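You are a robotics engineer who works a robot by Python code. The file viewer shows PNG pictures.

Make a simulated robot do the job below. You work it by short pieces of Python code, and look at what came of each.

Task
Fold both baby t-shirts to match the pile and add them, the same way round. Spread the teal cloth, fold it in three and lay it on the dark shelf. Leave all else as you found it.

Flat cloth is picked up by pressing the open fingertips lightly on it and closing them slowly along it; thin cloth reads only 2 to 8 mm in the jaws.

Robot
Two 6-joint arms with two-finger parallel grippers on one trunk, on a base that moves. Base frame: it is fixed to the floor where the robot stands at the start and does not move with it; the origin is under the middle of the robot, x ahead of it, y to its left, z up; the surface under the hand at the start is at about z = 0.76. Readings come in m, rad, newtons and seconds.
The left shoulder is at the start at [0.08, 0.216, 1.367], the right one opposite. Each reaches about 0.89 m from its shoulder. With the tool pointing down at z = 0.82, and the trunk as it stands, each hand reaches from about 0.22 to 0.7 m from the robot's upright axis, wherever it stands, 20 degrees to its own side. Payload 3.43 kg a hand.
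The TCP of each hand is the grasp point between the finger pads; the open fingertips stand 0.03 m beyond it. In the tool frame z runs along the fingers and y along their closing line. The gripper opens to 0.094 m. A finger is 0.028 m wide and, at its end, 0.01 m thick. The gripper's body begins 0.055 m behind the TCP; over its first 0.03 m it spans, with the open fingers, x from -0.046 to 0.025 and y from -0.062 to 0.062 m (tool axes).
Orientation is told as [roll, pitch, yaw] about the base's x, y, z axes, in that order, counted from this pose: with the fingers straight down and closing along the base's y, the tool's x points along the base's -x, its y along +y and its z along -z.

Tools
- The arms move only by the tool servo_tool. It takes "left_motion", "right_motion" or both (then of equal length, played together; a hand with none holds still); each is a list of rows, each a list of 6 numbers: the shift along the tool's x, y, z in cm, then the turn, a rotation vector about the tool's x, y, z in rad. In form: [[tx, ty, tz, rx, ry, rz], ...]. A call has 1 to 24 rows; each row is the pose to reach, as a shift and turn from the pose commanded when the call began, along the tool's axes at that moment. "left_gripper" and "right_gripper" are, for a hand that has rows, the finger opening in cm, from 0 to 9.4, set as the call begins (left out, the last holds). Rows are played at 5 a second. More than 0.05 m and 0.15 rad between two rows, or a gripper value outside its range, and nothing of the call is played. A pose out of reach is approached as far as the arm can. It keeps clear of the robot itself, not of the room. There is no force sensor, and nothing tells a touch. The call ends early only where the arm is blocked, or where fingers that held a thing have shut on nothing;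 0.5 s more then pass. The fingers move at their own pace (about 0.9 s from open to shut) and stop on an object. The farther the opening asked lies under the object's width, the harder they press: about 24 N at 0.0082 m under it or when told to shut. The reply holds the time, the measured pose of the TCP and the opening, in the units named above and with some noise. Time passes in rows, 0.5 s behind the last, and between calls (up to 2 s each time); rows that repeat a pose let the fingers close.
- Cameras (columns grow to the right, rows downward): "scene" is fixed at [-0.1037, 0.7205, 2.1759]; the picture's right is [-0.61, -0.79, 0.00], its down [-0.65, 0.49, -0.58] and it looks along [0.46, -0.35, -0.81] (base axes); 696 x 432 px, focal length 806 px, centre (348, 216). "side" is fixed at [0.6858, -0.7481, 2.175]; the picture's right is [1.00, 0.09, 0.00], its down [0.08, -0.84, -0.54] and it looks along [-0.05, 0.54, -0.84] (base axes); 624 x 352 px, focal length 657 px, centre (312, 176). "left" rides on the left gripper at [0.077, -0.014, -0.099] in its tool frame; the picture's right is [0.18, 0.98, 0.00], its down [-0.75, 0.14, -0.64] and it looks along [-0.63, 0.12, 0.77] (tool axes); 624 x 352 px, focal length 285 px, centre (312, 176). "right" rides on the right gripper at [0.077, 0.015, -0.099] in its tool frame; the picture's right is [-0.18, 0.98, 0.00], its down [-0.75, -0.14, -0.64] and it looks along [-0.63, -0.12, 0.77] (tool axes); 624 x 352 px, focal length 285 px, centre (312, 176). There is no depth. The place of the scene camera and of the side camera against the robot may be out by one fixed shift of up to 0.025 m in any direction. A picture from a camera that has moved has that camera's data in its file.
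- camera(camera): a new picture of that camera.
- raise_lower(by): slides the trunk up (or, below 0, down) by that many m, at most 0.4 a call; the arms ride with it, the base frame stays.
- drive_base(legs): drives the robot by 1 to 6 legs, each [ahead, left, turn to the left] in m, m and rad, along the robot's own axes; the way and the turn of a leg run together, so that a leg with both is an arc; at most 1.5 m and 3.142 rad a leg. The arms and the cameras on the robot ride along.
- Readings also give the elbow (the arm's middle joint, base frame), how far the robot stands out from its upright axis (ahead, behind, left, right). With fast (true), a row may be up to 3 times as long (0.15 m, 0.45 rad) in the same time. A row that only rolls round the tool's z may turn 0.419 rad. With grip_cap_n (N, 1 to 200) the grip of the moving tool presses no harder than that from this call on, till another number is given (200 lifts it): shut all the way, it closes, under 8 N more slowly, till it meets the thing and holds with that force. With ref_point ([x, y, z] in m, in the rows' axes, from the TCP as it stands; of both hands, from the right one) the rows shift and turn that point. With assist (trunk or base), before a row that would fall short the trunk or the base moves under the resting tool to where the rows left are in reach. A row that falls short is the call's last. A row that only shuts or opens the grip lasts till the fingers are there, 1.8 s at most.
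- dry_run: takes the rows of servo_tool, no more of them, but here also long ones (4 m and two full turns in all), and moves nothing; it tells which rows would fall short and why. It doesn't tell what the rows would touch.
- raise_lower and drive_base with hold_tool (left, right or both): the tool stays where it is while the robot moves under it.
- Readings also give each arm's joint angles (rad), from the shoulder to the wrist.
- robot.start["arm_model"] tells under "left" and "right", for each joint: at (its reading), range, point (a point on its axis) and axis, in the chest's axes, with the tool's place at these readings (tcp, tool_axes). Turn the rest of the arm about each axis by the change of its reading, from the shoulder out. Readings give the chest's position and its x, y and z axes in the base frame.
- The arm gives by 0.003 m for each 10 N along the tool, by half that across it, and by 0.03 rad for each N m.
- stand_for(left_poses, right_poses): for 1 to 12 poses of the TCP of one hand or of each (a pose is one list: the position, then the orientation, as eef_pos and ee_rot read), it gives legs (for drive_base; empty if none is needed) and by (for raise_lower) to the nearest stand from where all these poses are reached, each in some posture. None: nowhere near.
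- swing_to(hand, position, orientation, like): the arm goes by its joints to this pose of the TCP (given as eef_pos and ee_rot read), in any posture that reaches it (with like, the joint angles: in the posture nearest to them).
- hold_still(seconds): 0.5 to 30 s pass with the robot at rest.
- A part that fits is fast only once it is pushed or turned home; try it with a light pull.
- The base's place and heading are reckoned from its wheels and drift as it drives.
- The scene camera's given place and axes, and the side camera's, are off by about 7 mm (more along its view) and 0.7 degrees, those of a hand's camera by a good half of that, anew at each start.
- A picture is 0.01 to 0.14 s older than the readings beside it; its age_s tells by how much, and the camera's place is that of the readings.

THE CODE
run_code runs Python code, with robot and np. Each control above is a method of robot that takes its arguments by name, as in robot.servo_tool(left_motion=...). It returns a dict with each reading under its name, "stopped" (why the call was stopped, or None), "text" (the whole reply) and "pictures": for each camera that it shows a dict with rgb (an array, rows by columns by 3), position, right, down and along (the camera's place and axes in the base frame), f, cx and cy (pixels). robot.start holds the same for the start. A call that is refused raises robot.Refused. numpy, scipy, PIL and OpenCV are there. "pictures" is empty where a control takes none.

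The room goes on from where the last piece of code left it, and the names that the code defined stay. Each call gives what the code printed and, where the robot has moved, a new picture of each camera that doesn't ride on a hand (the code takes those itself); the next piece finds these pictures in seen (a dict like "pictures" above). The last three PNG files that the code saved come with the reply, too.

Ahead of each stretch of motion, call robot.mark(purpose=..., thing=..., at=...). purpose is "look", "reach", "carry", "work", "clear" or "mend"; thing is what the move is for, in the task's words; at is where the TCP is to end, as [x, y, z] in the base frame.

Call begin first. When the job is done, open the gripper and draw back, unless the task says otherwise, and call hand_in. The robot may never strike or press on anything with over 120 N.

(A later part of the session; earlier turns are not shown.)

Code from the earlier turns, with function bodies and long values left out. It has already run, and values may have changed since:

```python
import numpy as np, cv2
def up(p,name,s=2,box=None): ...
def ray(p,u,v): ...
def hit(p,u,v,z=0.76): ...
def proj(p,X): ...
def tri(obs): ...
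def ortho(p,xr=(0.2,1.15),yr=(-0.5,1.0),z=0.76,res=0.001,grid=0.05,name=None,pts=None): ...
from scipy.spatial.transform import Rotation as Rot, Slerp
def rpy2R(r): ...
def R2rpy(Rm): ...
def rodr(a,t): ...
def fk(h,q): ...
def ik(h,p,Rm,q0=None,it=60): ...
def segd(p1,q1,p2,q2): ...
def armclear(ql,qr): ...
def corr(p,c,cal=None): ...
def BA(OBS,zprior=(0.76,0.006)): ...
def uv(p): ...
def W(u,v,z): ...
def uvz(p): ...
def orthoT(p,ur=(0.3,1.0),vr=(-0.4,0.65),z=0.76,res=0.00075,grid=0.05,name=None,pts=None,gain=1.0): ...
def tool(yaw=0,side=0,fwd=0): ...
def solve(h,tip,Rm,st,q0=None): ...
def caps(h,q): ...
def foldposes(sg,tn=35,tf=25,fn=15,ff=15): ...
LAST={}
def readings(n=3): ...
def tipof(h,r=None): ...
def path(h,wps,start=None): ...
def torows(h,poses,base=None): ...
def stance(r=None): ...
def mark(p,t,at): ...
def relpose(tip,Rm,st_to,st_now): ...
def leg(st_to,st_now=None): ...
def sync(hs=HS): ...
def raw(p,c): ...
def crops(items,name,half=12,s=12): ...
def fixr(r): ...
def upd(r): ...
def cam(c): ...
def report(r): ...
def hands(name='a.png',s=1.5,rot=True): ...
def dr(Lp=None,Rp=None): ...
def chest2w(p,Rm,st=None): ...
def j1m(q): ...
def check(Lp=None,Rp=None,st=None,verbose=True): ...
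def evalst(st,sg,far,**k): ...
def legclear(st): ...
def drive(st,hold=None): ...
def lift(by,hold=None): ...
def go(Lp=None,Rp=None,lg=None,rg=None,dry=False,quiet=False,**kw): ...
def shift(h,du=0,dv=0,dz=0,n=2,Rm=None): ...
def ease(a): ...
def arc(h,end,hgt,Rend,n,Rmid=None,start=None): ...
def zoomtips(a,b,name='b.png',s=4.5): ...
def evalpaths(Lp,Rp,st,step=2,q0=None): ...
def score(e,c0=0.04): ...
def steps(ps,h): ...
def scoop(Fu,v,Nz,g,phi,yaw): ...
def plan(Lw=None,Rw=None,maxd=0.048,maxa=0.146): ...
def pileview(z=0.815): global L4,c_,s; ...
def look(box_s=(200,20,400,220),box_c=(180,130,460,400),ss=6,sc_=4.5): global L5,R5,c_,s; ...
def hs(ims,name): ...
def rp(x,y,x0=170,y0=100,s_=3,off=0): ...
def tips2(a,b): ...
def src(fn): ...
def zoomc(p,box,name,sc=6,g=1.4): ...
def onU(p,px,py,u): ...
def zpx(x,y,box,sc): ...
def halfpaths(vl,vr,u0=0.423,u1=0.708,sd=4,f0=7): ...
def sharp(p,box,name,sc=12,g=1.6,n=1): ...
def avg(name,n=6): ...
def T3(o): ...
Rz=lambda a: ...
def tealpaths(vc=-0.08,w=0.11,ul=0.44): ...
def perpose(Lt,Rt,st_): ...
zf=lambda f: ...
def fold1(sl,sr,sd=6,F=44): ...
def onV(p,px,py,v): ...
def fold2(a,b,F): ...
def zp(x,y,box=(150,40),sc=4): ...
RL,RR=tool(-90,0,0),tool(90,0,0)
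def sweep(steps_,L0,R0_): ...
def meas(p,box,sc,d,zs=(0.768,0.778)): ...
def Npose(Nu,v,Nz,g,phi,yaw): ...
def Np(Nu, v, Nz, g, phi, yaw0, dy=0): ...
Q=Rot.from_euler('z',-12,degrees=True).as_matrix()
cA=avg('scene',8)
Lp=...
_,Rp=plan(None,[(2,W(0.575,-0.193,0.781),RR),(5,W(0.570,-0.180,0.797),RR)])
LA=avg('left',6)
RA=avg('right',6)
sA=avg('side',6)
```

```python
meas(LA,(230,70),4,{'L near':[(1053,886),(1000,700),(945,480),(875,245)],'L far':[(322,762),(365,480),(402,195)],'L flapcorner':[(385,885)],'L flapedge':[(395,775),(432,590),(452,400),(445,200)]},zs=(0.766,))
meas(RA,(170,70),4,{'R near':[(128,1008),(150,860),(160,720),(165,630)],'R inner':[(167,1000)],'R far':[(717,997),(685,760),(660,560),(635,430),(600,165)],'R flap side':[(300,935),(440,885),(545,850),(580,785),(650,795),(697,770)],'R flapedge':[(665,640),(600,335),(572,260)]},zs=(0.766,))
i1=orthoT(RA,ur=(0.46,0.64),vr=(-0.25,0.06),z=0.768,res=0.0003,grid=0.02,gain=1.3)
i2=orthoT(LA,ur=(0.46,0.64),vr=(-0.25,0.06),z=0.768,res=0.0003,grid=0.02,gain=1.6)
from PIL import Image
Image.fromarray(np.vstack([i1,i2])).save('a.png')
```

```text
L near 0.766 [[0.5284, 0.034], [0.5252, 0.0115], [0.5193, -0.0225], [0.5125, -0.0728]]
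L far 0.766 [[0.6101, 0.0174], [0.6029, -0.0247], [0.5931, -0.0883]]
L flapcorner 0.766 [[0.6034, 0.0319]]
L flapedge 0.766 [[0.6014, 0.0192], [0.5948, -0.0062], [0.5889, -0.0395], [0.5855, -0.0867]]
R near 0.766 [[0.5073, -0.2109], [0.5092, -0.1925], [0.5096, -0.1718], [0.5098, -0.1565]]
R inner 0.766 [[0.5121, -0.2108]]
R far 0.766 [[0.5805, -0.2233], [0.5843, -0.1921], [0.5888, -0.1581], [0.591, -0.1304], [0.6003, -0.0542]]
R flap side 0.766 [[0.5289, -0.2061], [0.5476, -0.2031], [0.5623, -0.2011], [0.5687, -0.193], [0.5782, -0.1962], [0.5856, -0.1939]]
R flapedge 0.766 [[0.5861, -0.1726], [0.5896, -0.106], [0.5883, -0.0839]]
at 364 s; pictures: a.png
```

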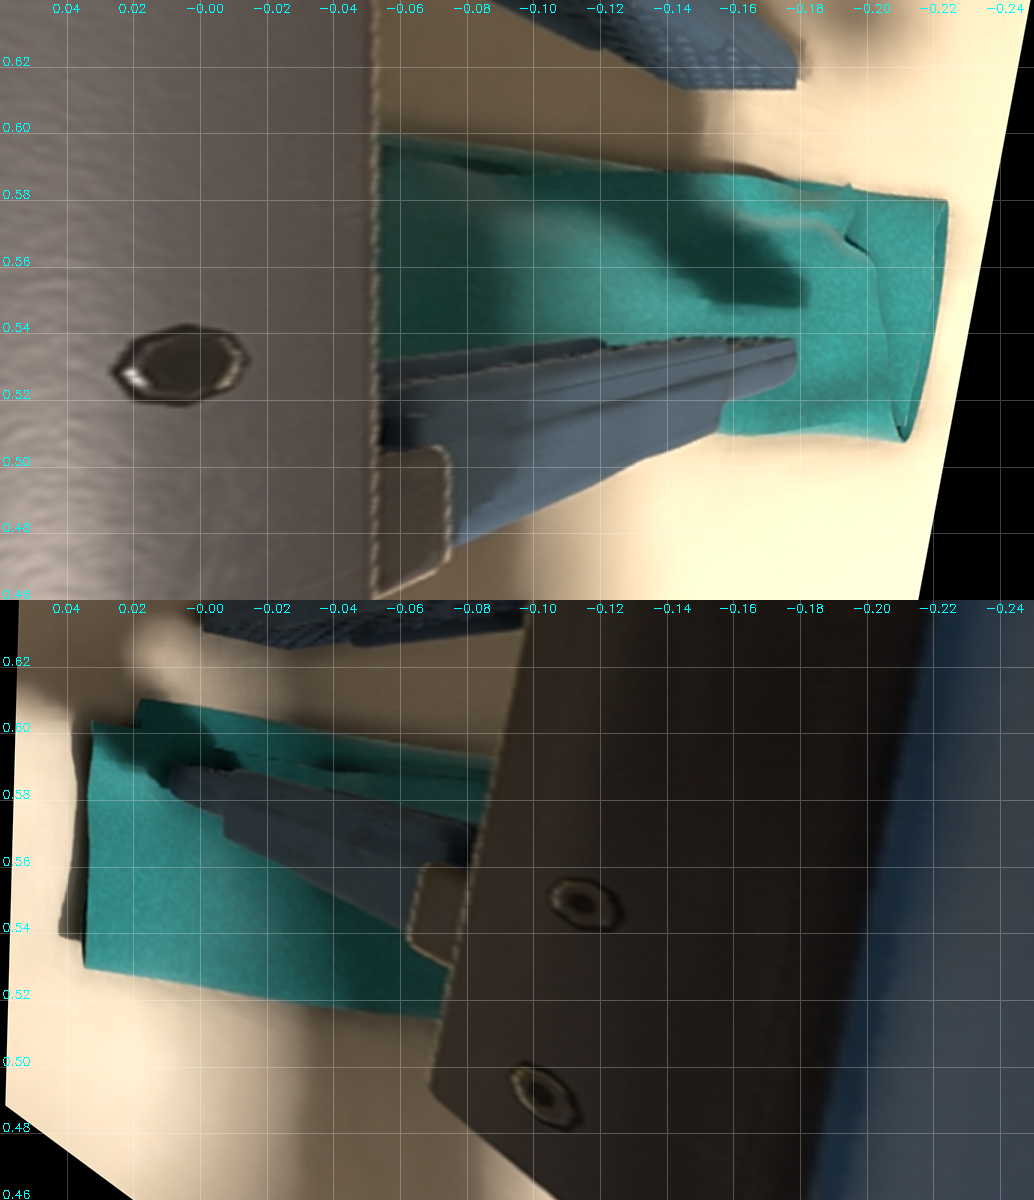

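```python
Rw=[(3,*Np(0.584,-0.142,0.782,0.058,0,90,-4)),(5,*Np(0.584,-0.142,0.7645,0.058,0,90,-4)),(10,*Np(0.5795,-0.192,0.7638,0.058,0,90,-4))]
_,Rp=plan(None,Rw)
print(evalpaths([tipof('left')]*len(Rp),Rp,stance(),1))
st=stance()
for phi in (20,30,40,45,50):
    a=Np(0.525,-0.01,0.775,0.04,phi,-90,-8);b=Np(0.515,-0.165,0.775,0.04,phi,90,0)
    print(phi,end=' ');perpose([a],[b],st)
print('shelf')
for zc in (1.445,1.505):
  for hd in (-14.6,0):
    for phi in (10,25,40,50):
        a=(W(0.81,-0.01,1.15),tool(-90,0,phi));b=(W(0.81,-0.165,1.15),tool(90,0,phi))
        print(zc,hd,phi,end=' ');perpose([a],[b],(st[0],st[1],hd,zc))
```

```text
(0.034, 0.513, 1.111, 1.498, 0.122)
20 [ 0.544 -0.013  0.782] L 0.000 el 1.65 j6 -1.19 m 0.39 | R 0.000 el 1.65 j6 -1.09 m 0.63 (0.058, 0.394, 1.648, 1.187, 0.26)
30 [ 0.542 -0.012  0.785] L 0.000 el 1.65 j6 -1.07 m 0.28 | R 0.000 el 1.68 j6 -0.86 m 0.61 (0.061, 0.284, 1.651, 1.069, 0.277)
40 [ 0.54  -0.012  0.788] L 0.000 el 1.61 j6 -1.00 m 0.16 | R 0.000 el 1.66 j6 -0.61 m 0.57 (0.064, 0.16, 1.609, 1.002, 0.295)
45 [ 0.539 -0.012  0.789] L 0.000 el 1.57 j6 -1.00 m 0.10 | R 0.000 el 1.63 j6 -0.48 m 0.55 (0.065, 0.096, 1.571, 0.996, 0.305)
50 [ 0.538 -0.012  0.79 ] L 0.000 el 1.52 j6 -1.01 m 0.03 | R 0.000 el 1.59 j6 -0.37 m 0.53 (0.067, 0.031, 1.523, 1.009, 0.316)
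shelf
1.445 -14.6 10 [ 0.81 -0.01  1.15] L 0.059 el 1.63 j6 -2.01 m 0.64 | R 0.000 el 1.32 j6 -1.99 m 0.48 None
1.445 -14.6 25 [ 0.81 -0.01  1.15] L 0.000 el 1.84 j6 -1.99 m 0.61 | R 0.000 el 1.60 j6 -1.84 m 0.48 (0.059, 0.485, 1.598, 1.99, 0.057)
1.445 -14.6 40 [ 0.81 -0.01  1.15] L 0.000 el 1.98 j6 -1.75 m 0.59 | R 0.000 el 1.79 j6 -1.60 m 0.51 (0.059, 0.507, 1.791, 1.747, 0.04)
1.445 -14.6 50 [ 0.81 -0.01  1.15] L 0.000 el 2.04 j6 -1.55 m 0.58 | R 0.000 el 1.87 j6 -1.40 m 0.53 (0.059, 0.528, 1.872, 1.55, 0.03)
1.445 0 10 [ 0.81 -0.01  1.15] L 0.004 el 1.34 j6 -2.01 m 0.36 | R 0.050 el 1.61 j6 -2.01 m 0.76 None
1.445 0 25 [ 0.81 -0.01  1.15] L 0.000 el 1.59 j6 -1.87 m 0.33 | R 0.000 el 1.84 j6 -1.96 m 0.78 (0.059, 0.333, 1.586, 1.958, 0.057)
1.445 0 40 [ 0.81 -0.01  1.15] L 0.000 el 1.75 j6 -1.65 m 0.31 | R 0.000 el 2.01 j6 -1.70 m 0.81 (0.059, 0.309, 1.754, 1.696, 0.04)
1.445 0 50 [ 0.81 -0.01  1.15] L 0.000 el 1.82 j6 -1.47 m 0.30 | R 0.000 el 2.08 j6 -1.48 m 0.84 (0.059, 0.301, 1.82, 1.475, 0.03)
1.505 -14.6 10 [ 0.81 -0.01  1.15] L 0.006 el 1.58 j6 -2.01 m 0.65 | R 0.000 el 1.26 j6 -1.86 m 0.48 None
1.505 -14.6 25 [ 0.81 -0.01  1.15] L 0.000 el 1.78 j6 -1.84 m 0.63 | R 0.000 el 1.54 j6 -1.70 m 0.49 (0.059, 0.494, 1.539, 1.839, 0.057)
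1.505 -14.6 40 [ 0.81 -0.01  1.15] L 0.000 el 1.90 j6 -1.59 m 0.61 | R 0.000 el 1.72 j6 -1.44 m 0.53 (0.059, 0.527, 1.716, 1.586, 0.04)
1.505 -14.6 50 [ 0.81 -0.01  1.15] L 0.000 el 1.94 j6 -1.39 m 0.60 | R 0.000 el 1.78 j6 -1.23 m 0.55 (0.059, 0.548, 1.782, 1.388, 0.03)
1.505 0 10 [ 0.81 -0.01  1.15] L 0.000 el 1.28 j6 -1.89 m 0.37 | R 0.000 el 1.56 j6 -2.00 m 0.77 (0.059, 0.373, 1.283, 2.001, 0.074)
1.505 0 25 [ 0.81 -0.01  1.15] L 0.000 el 1.53 j6 -1.73 m 0.34 | R 0.000 el 1.79 j6 -1.80 m 0.80 (0.059, 0.341, 1.527, 1.803, 0.057)
1.505 0 40 [ 0.81 -0.01  1.15] L 0.000 el 1.68 j6 -1.51 m 0.33 | R 0.000 el 1.94 j6 -1.52 m 0.84 (0.059, 0.329, 1.679, 1.523, 0.04)
1.505 0 50 [ 0.81 -0.01  1.15] L 0.000 el 1.73 j6 -1.32 m 0.32 | R 0.000 el 1.99 j6 -1.29 m 0.87 (0.059, 0.32, 1.731, 1.322, 0.03)
at 364 s; pictures: none, as the robot has not moved
```

```python
mark('work','teal cloth',Rp[-1][0])
go(None,Rp)
LA=avg('left',4);RA=avg('right',6);sA=avg('side',6)
zoomc(RA,(130,70,410,352),'a.png',4,1.4)
sharp(sA,(245,165,345,280),'b.png',9,1.8)
```

```text
left tip [ 0.609  -0.0094  0.7627] err mm [-0.5 -0.2  0.9] gap 0.0398
right tip [ 0.6085 -0.1933  0.7638] err mm [0.1 0.7 0. ] gap 0.058
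t 366.4 stopped None stance [  0.168   0.021 -14.583   1.445]
at 366 s; pictures: scene, side, a.png, b.png
```

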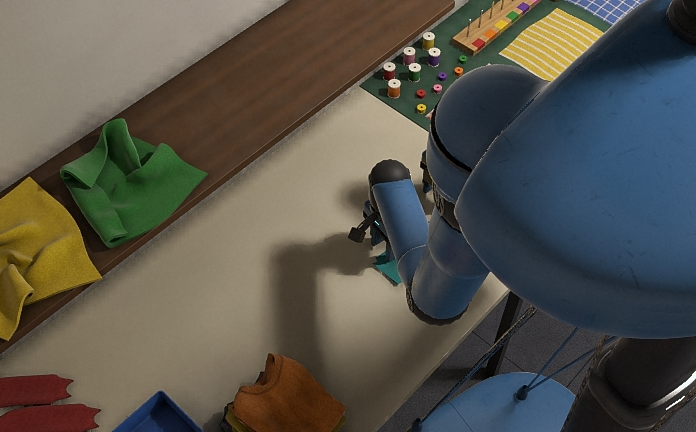

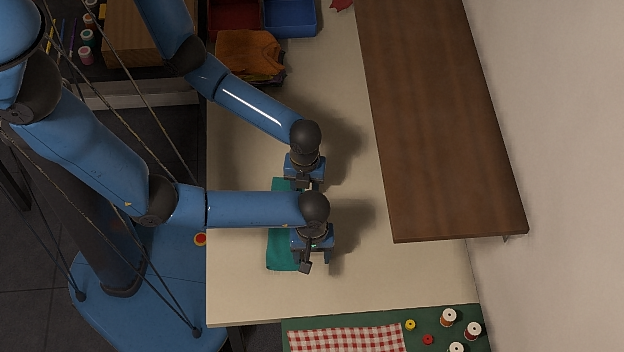

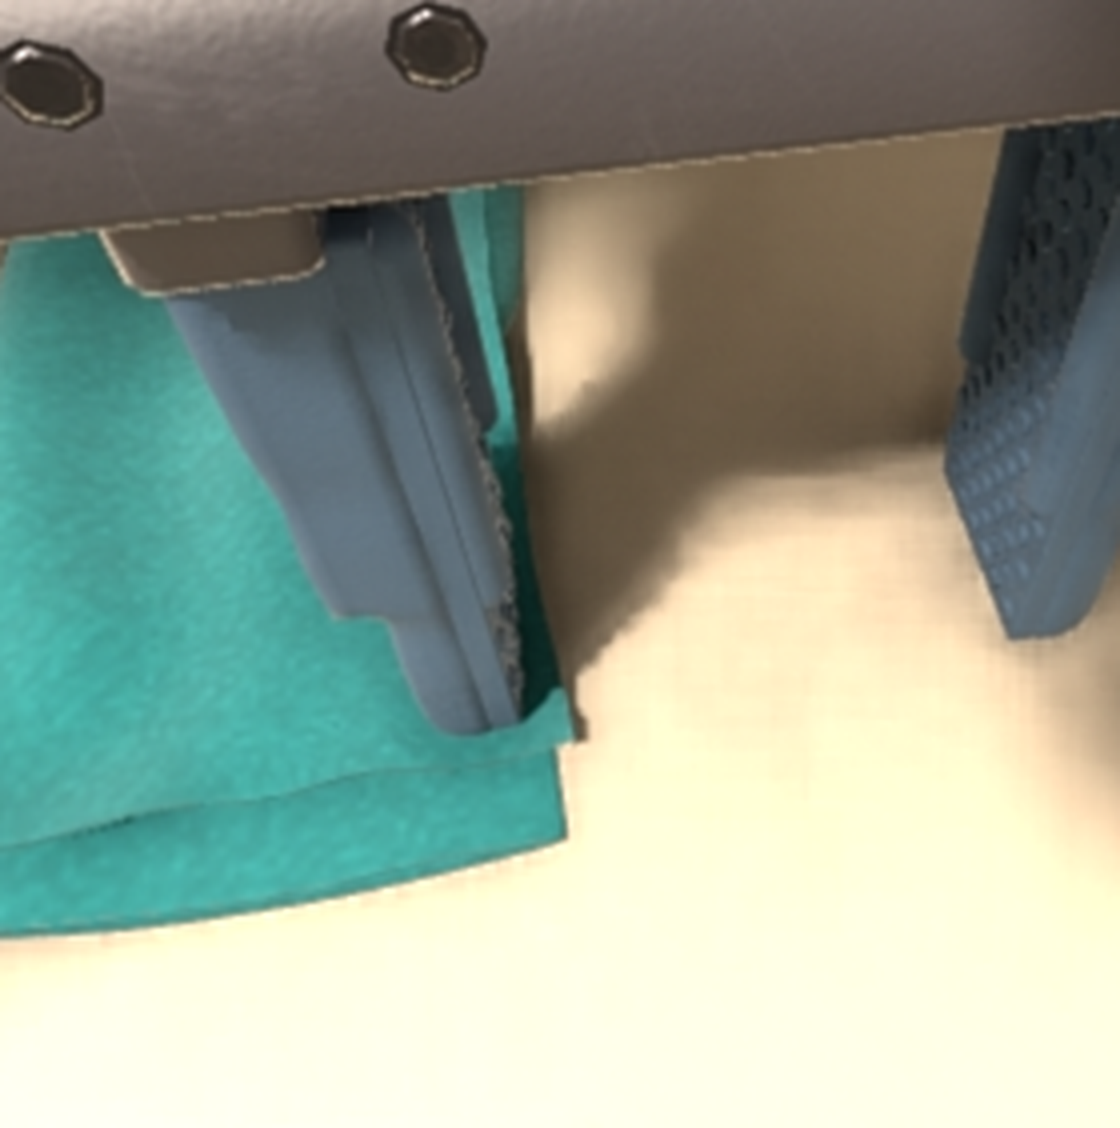

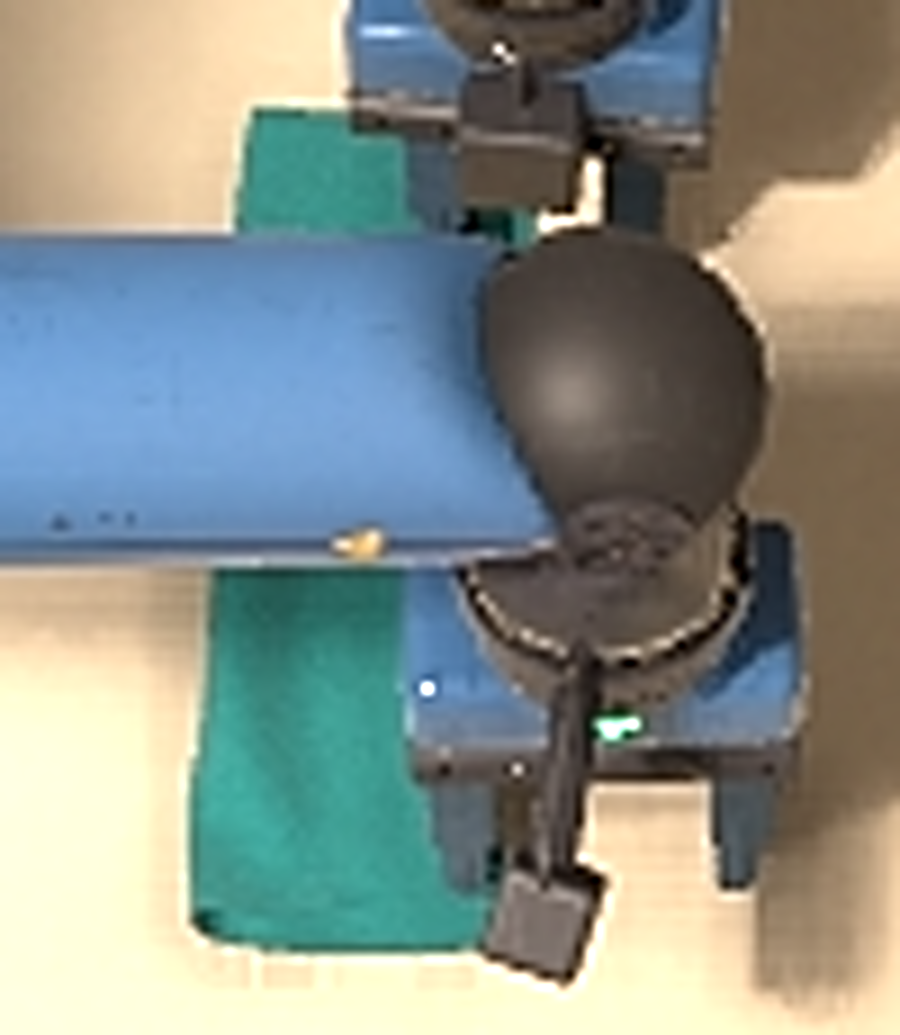

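```python
LA0=LA
Lw=[(2,*Np(0.588,-0.005,0.783,0.04,1,-90,-12)),(5,*Np(0.530,-0.008,0.792,0.04,11,-90,-10)),(7,*Np(0.509,-0.010,0.778,0.04,18,-90,-8)),(9,*Np(0.509,-0.010,0.7655,0.04,20,-90,-8))]
Rw=[(1,*Np(0.5795,-0.192,0.7612,0.058,0,90,-4)),(9,*Np(0.5795,-0.192,0.7612,0.058,0,90,-4))]
Lp,Rp=plan(Lw,Rw)
print(evalpaths(Lp,Rp,stance(),1))
mark('reach','teal cloth',Lp[-1][0])
go(Lp,Rp)
LA=avg('left',8);RA=avg('right',4);sA=avg('side',8);cA=avg('scene',8)
zoomc(LA,(150,70,450,330),'a.png',4,1.7)
sharp(sA,(245,165,345,280),'b.png',9,1.8)
sharp(cA,(355,225,425,300),'c.png',12,1.8)
```

```text
(0.084, 0.346, 1.136, 1.456, 0.129)
left tip [ 0.5271 -0.0127  0.7733] err mm [-0.5 -0.   1. ] gap 0.0398
right tip [ 0.6084 -0.1932  0.762 ] err mm [-0.   0.9  0.8] gap 0.058
t 368.6 stopped None stance [  0.168   0.021 -14.583   1.445]
at 369 s; pictures: scene, side, a.png, b.png, c.png
```

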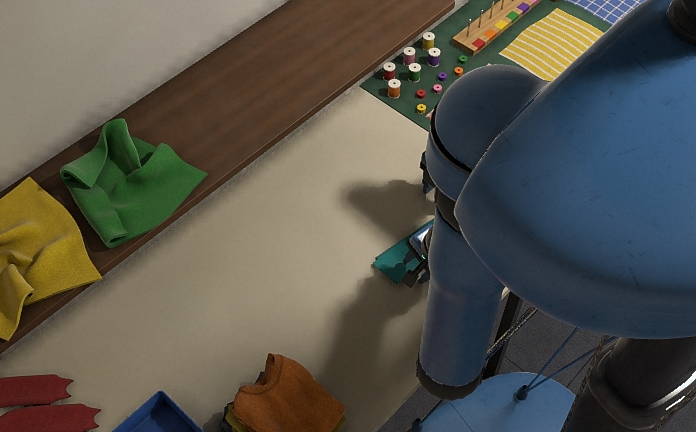

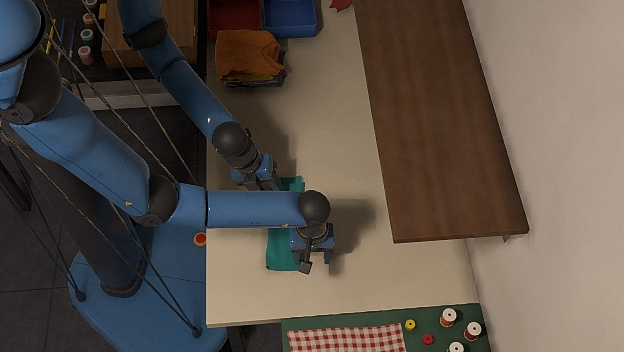

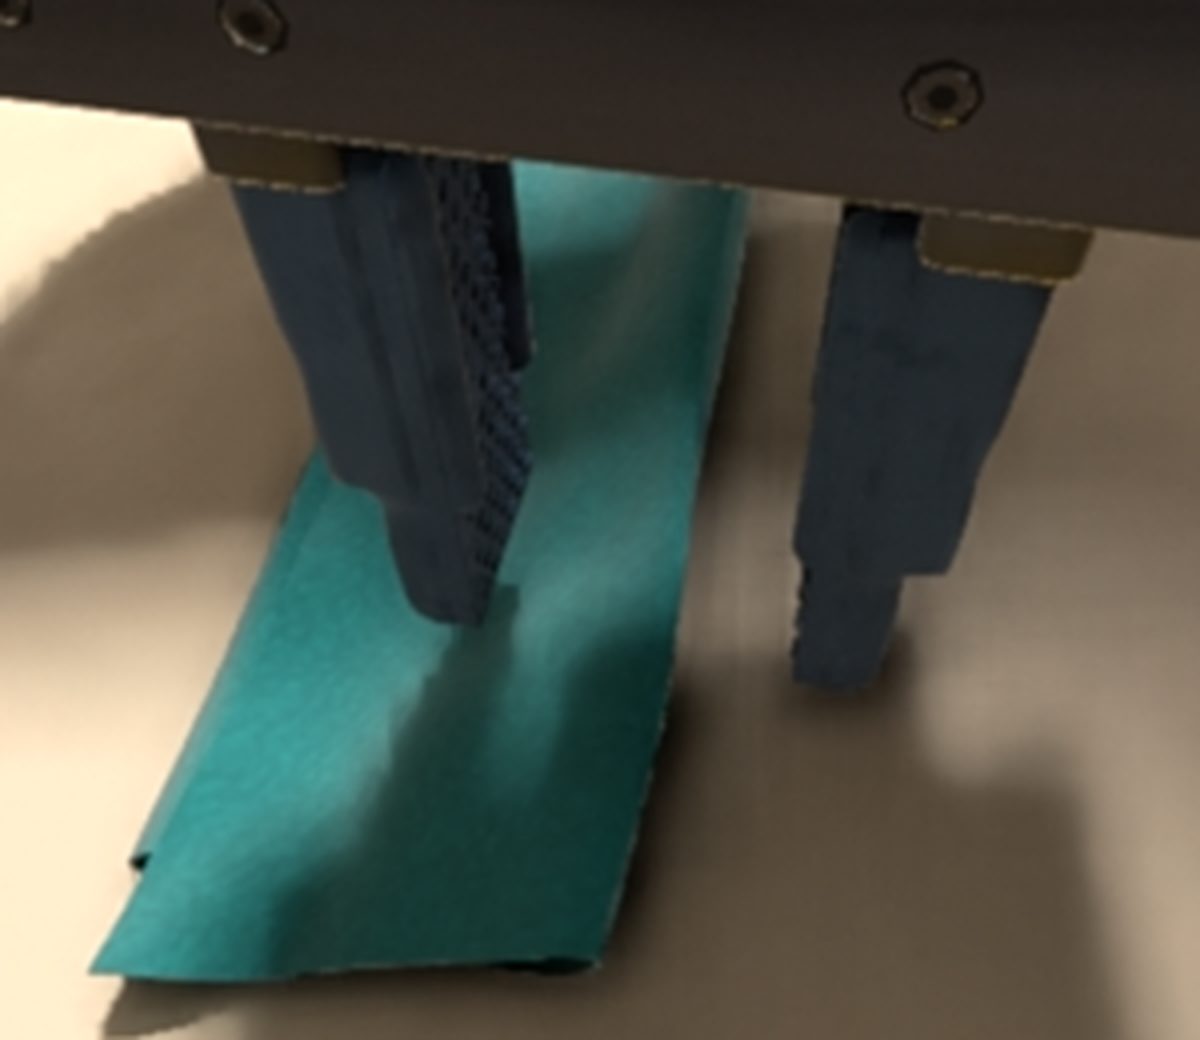

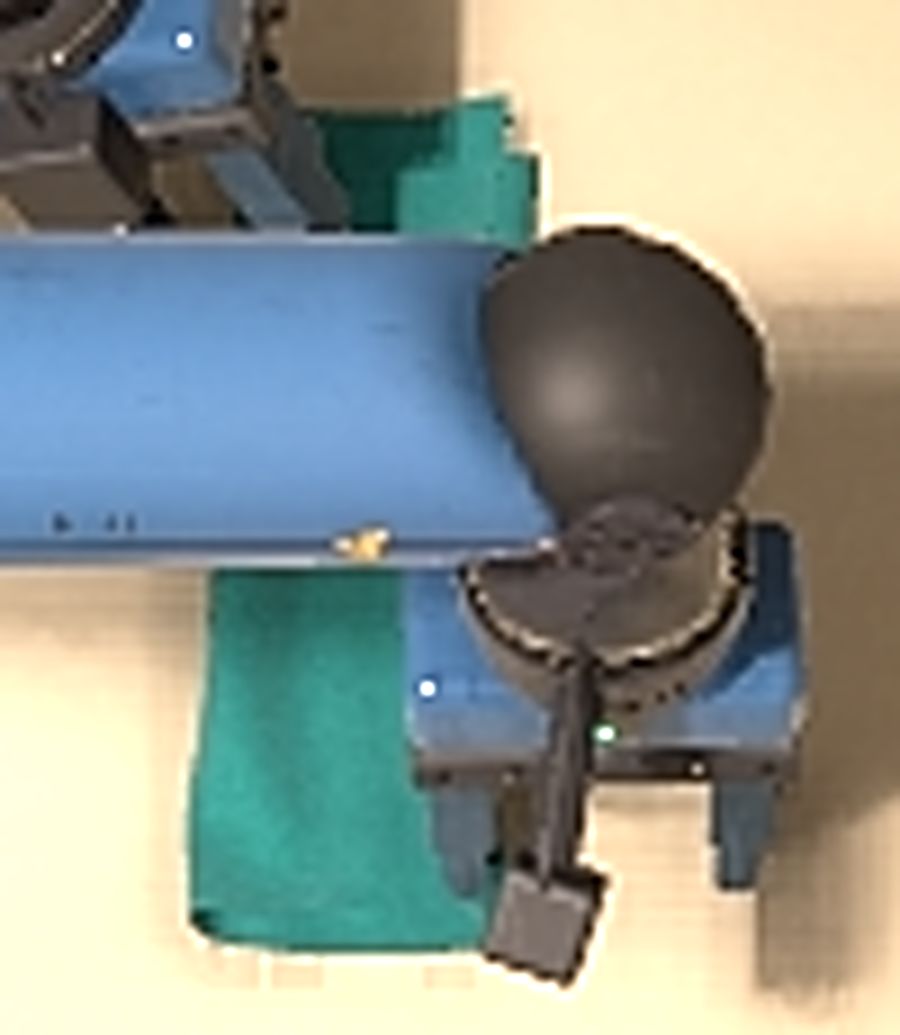

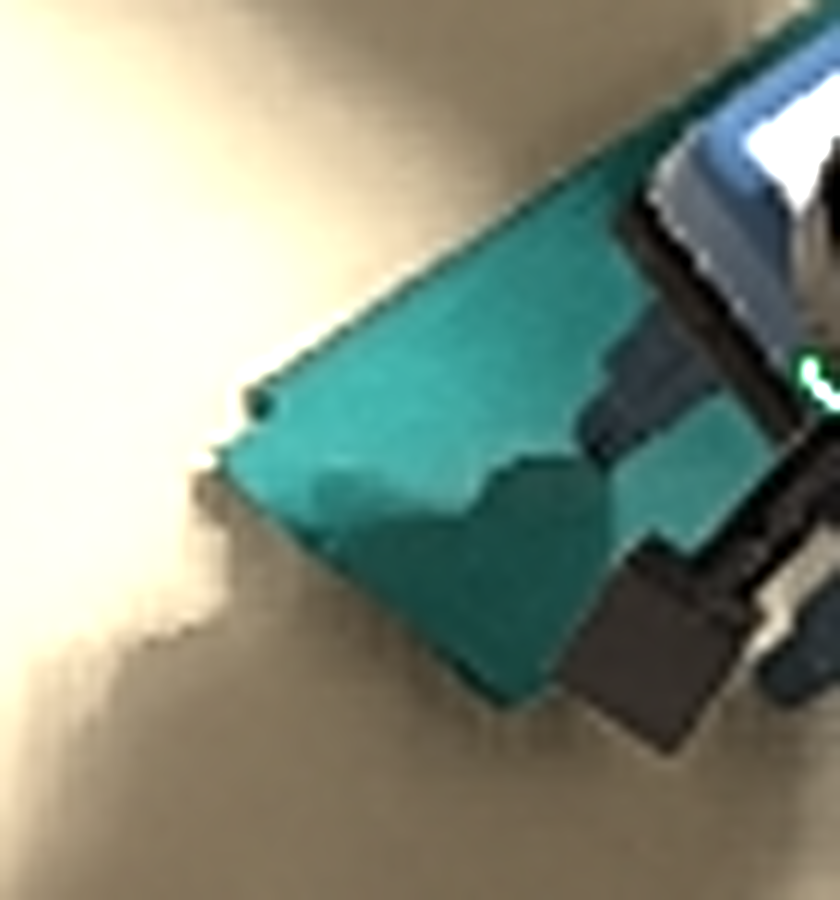

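```python
zoomc(LA0,(230,70,500,330),'a.png',4,1.8)
print('corner',T3([(LA0,*zp(1053,886,(230,70),4)),(LA,*zp(598,963,(150,70),4))]))
meas(LA,(150,70),4,{'near':[(598,963),(640,820),(668,700),(690,550),(712,400),(748,195)]},zs=(0.762,0.767,0.772))
meas(LA0,(230,70),4,{'near0':[(1053,886),(1000,700),(970,590),(945,480),(875,245)]},zs=(0.762,0.767,0.772))
```

```text
corner [0.5308 0.0355 0.7704]
near 0.762 [[0.5343, 0.0327], [0.53, 0.0156], [0.5268, -0.001], [0.5243, -0.0259], [0.5212, -0.0565], [0.5143, -0.1112]]
near 0.767 [[0.5322, 0.0344], [0.528, 0.0179], [0.525, 0.0019], [0.5226, -0.0221], [0.5196, -0.0515], [0.513, -0.1041]]
near 0.772 [[0.5301, 0.036], [0.5261, 0.0202], [0.5232, 0.0048], [0.5208, -0.0182], [0.5179, -0.0465], [0.5116, -0.097]]
near0 0.762 [[0.5255, 0.0329], [0.5222, 0.0097], [0.5198, -0.0066], [0.5162, -0.0254], [0.5092, -0.0772]]
near0 0.767 [[0.5287, 0.0344], [0.5255, 0.0121], [0.5231, -0.0037], [0.5197, -0.0218], [0.5129, -0.0717]]
near0 0.772 [[0.5318, 0.0359], [0.5288, 0.0144], [0.5265, -0.0007], [0.5232, -0.0181], [0.5167, -0.0662]]
at 369 s; pictures: a.png
```

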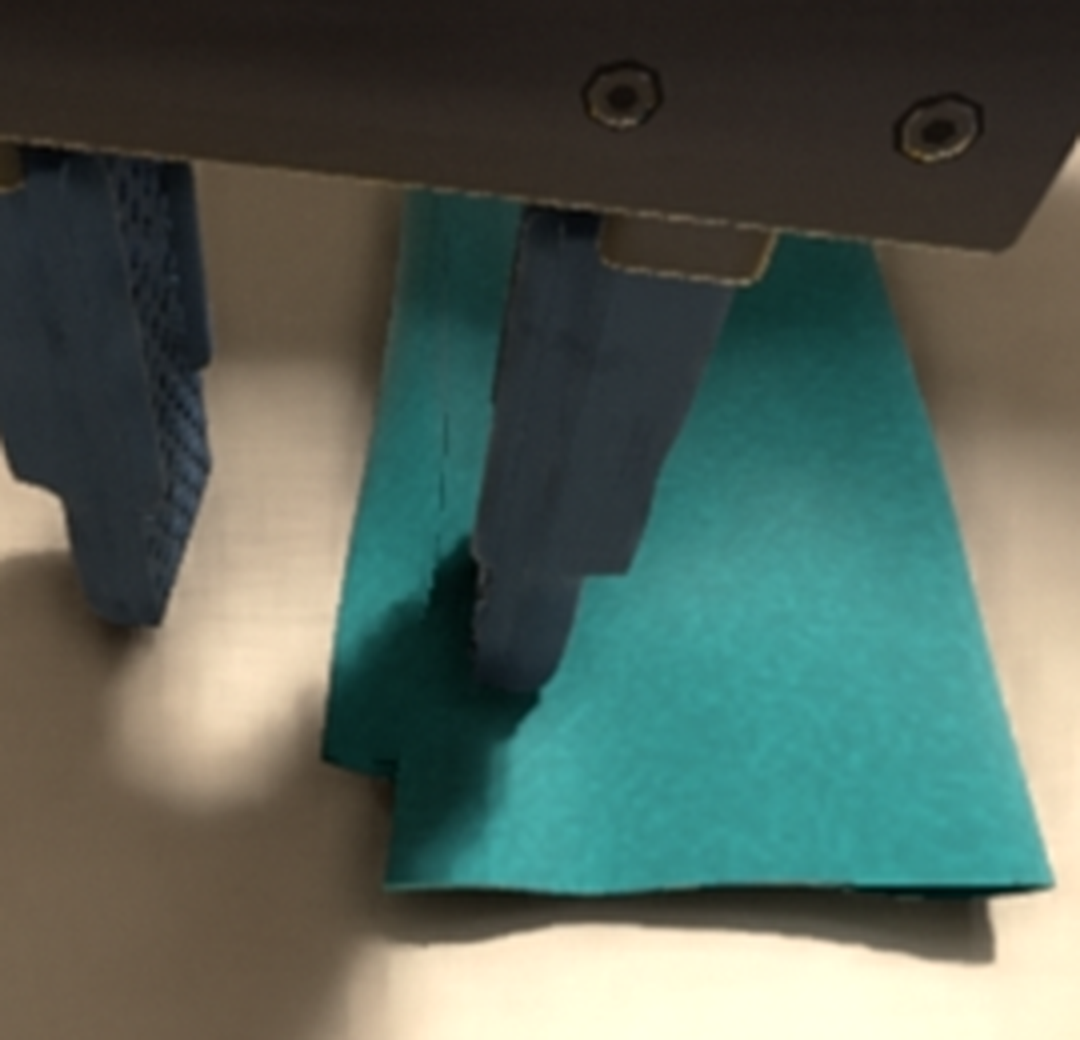

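```python
def NL(u,z,phi,g=0.04,v=-0.010,dy=-8): return Np(u,v-(u-0.509)*np.tan(np.radians(-dy)),z,g,phi,-90,dy)
Lw=[(1,*NL(0.514,0.7632,18)),(3,*NL(0.5275,0.7628,17)),(5,*NL(0.5315,0.7700,25)),(7,*NL(0.5375,0.7795,33)),(9,*NL(0.545,0.7875,41))]
Lp,_=plan(Lw,None)
print(evalpaths(Lp,[tipof('right')]*len(Lp),stance(),1))
mark('reach','teal cloth',Lp[-1][0])
go(Lp,None)
LA=avg('left',8);RA=avg('right',4);sA=avg('side',8);cA=avg('scene',8)
zoomc(LA,(180,90,450,340),'a.png',4,2.0)
sharp(sA,(245,165,345,280),'b.png',9,1.8)
sharp(cA,(355,225,425,300),'c.png',12,1.8)
```

```text
(0.084, 0.218, 1.136, 1.357, 0.139)
left tip [ 0.5593 -0.0174  0.8012] err mm [-0.7 -0.2  0.6] gap 0.0398
right tip [ 0.6084 -0.1932  0.762 ] err mm [-0.   0.9  0.8] gap 0.058
t 370.9 stopped None stance [  0.168   0.021 -14.583   1.445]
at 371 s; pictures: scene, side, a.png, b.png, c.png
```

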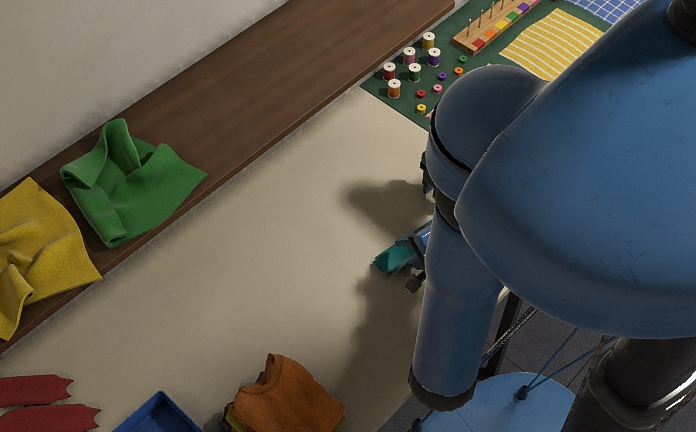

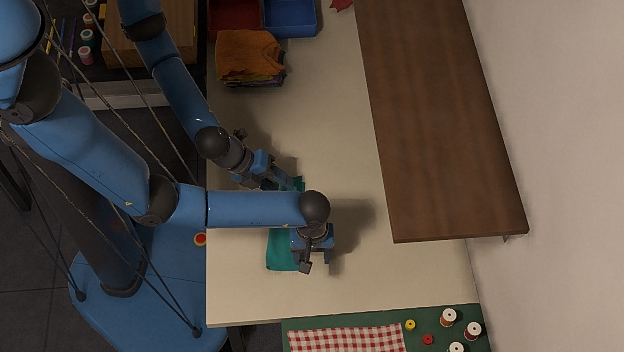

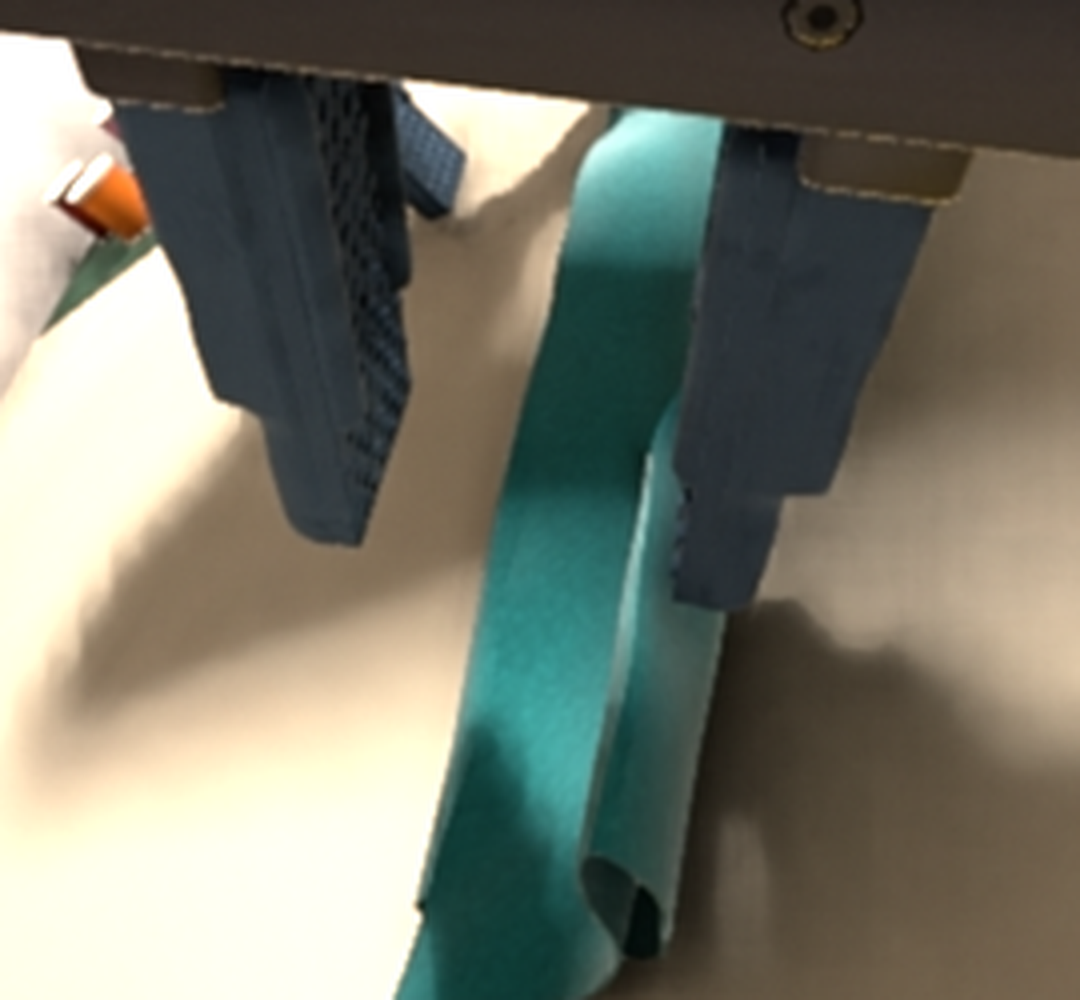

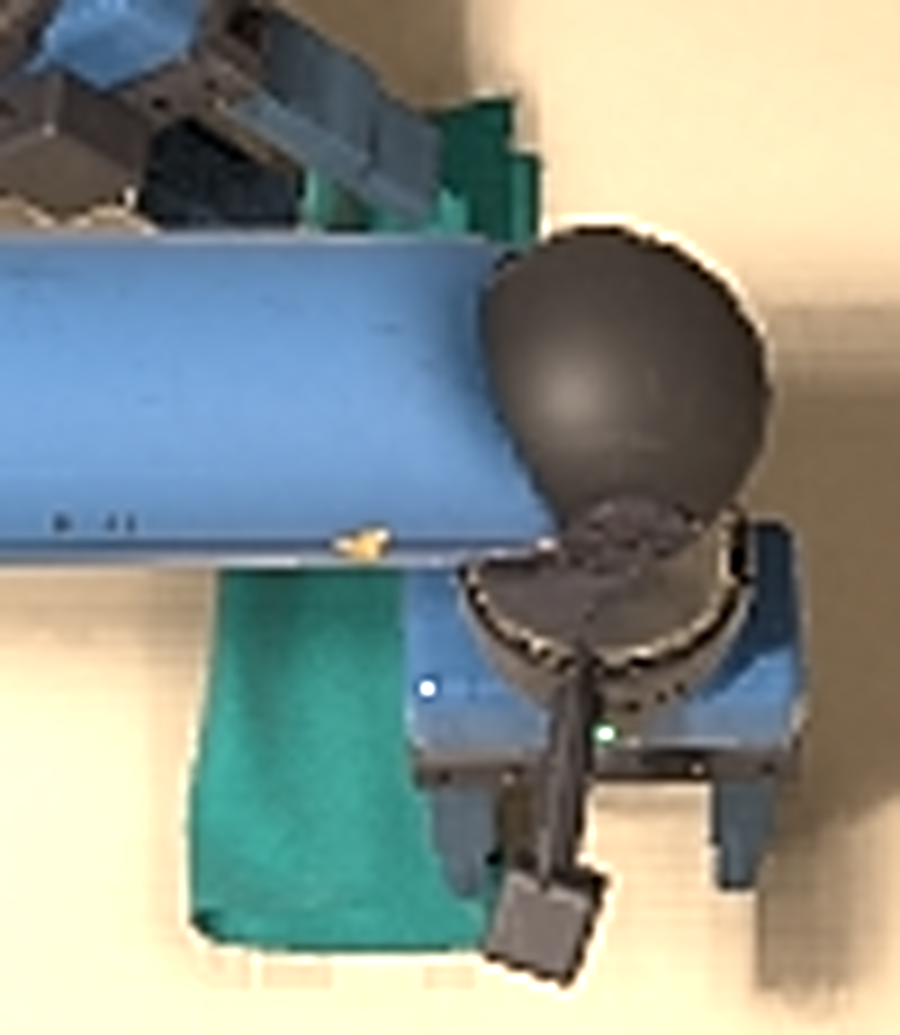

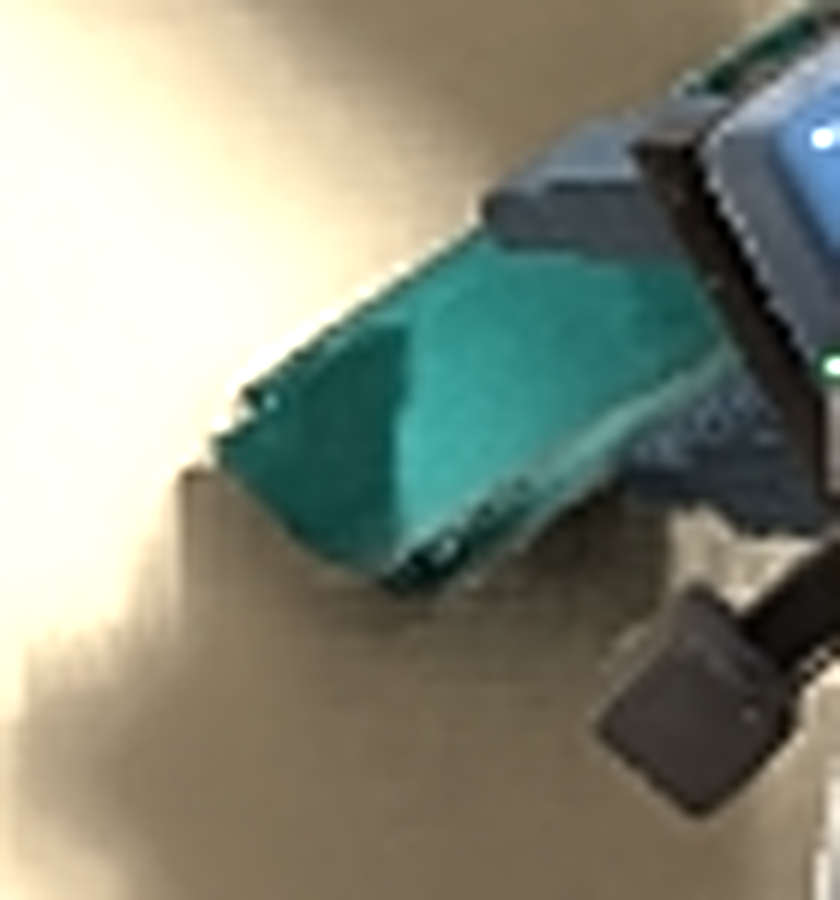

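```python
def sp(x,y,box,sc): return (box[0]+x/sc-0.5, box[1]+y/sc-0.5)
t,Rm=tipof('left',LAST)
def totool(P):
    d=(W(*P)-t)@Rm; return np.round(d,4)
print('flap corner',T3([(LA,*zp(385,1025,(180,90),4)),(cA,*sp(215,445,(355,225),12))]))
print('far corner',T3([(LA,*zp(418,908,(180,90),4)),(cA,*sp(245,400,(355,225),12))]))
for q in [(385,575),(400,590),(430,590)]:
    P=T3([(LA,*zp(597,858,(180,90),4)),(cA,*sp(*q,(355,225),12))]);print(q,P,totool(P))
for v in (0.03,0.035,0.04):
    print(v,[totool(onV(LA,*zp(*q,(180,90),4),v)).tolist() for q in [(597,858),(635,880),(668,935),(640,958),(625,975)]])
zoomc(LA,(290,270,380,352),'a.png',11,2.6)
```

```text
flap corner [0.6085 0.0315 0.7687]
far corner [0.6165 0.0127 0.7568]
(385, 575) [0.5736 0.02   0.762 ] [ 0.0391 -0.0189  0.0354]
(400, 590) [0.5662 0.0248 0.7711] [ 0.0428 -0.019   0.0233]
(430, 590) [0.5582 0.0283 0.7818] [ 0.0451 -0.0183  0.0097]
0.03 [[0.0455, -0.0165, -0.0063], [0.0455, -0.0209, -0.0011], [0.0465, -0.0261, 0.015], [0.0476, -0.0237, 0.024], [0.0484, -0.0224, 0.031]]
0.035 [[0.0493, -0.0164, -0.0197], [0.0493, -0.0203, -0.015], [0.0502, -0.0251, -0.0005], [0.0512, -0.0228, 0.0074], [0.0519, -0.0216, 0.0138]]
0.04 [[0.0531, -0.0163, -0.0331], [0.0531, -0.0198, -0.0289], [0.0539, -0.0239, -0.0161], [0.0548, -0.0219, -0.0091], [0.0554, -0.0209, -0.0035]]
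at 371 s; pictures: a.png
```

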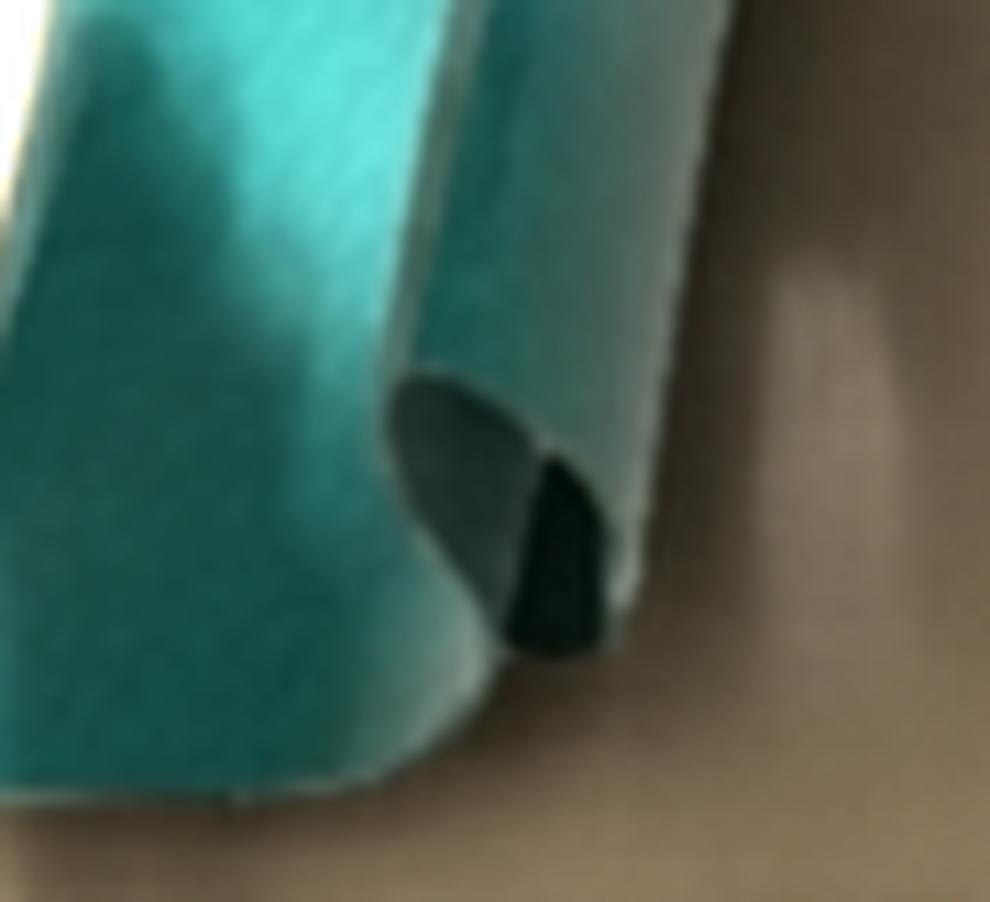

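```python
Lp=[NL(0.5490,0.7835,41,0.04),NL(0.5520,0.7800,41,0.032),NL(0.5520,0.7800,41,0.018)]
go(Lp,None,lg=1.8)
LA=avg('left',8);cA=avg('scene',8)
zoomc(LA,(200,150,400,352),'a.png',5,2.2)
sharp(cA,(355,225,425,300),'b.png',12,1.8)
```

```text
left tip [ 0.5584 -0.0173  0.7869] err mm [-0.3 -0.3  1. ] gap 0.0177
right tip [ 0.6084 -0.1932  0.762 ] err mm [-0.   0.9  0.8] gap 0.058
t 371.9 stopped None stance [  0.168   0.021 -14.583   1.445]
at 372 s; pictures: scene, side, a.png, b.png
```

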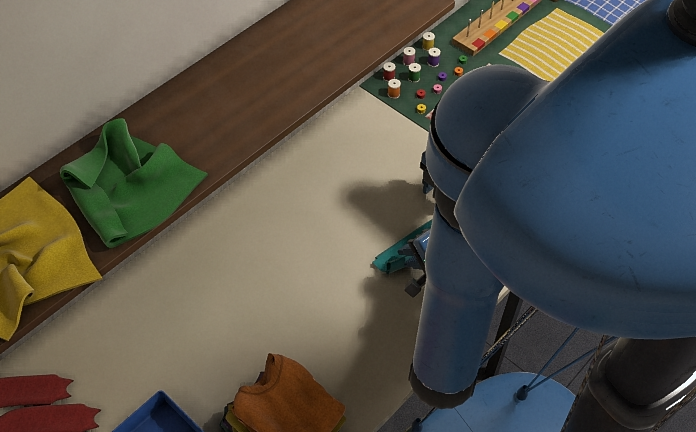

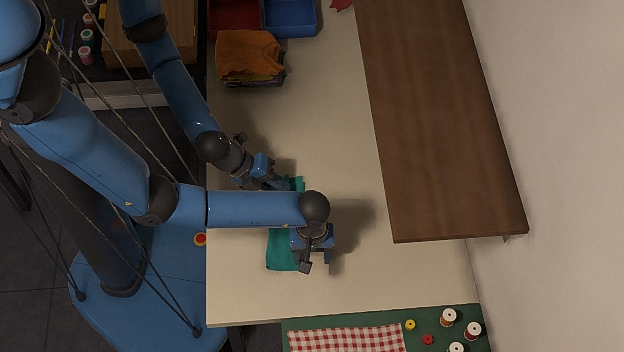

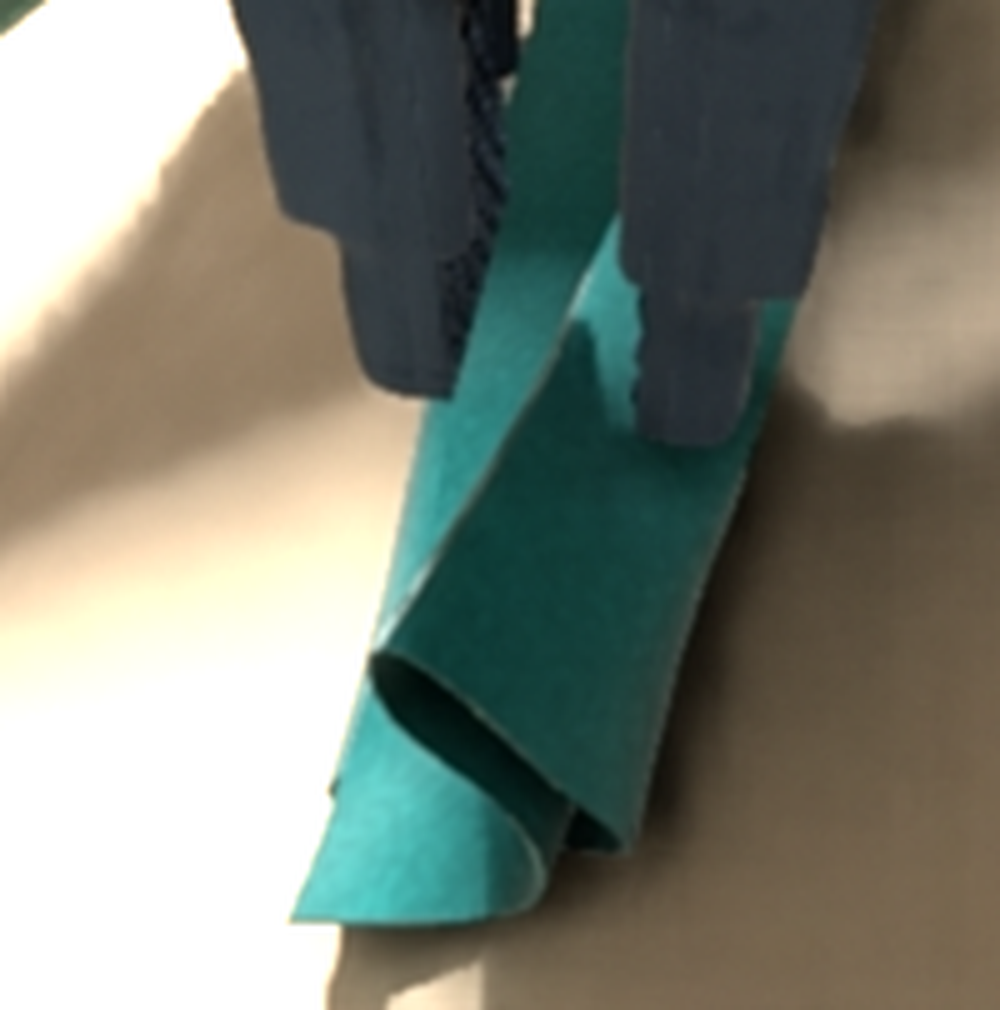

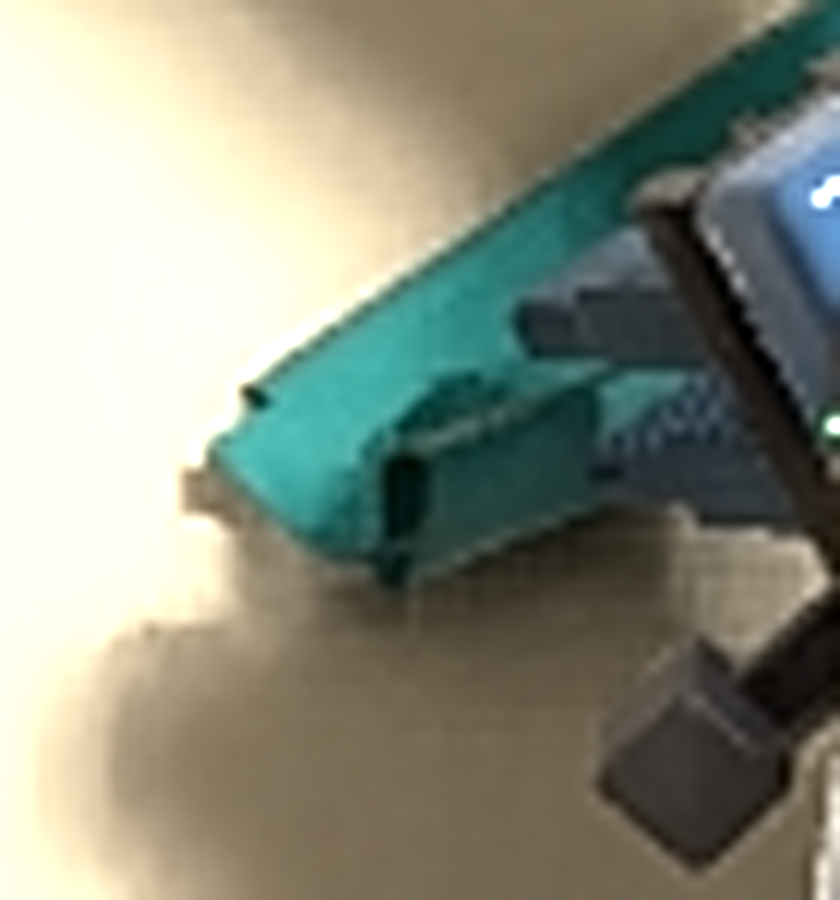

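```python
Lp=[NL(0.5515,0.7785,36,0.018),NL(0.5505,0.7775,32,0.010),NL(0.5500,0.7775,32,0.003)]
go(Lp,None,lg=0)
LA=avg('left',8);cA=avg('scene',8)
zoomc(LA,(200,150,400,352),'a.png',5,2.2)
sharp(cA,(355,225,425,300),'b.png',12,1.8)
```

```text
left tip [ 0.5504 -0.0153  0.7789] err mm [-0.9  0.7  0.6] gap 0.0022
right tip [ 0.6083 -0.193   0.7621] err mm [-0.1  1.   0.9] gap 0.058
t 372.8 stopped None stance [  0.168   0.021 -14.583   1.445]
at 373 s; pictures: scene, side, a.png, b.png
```

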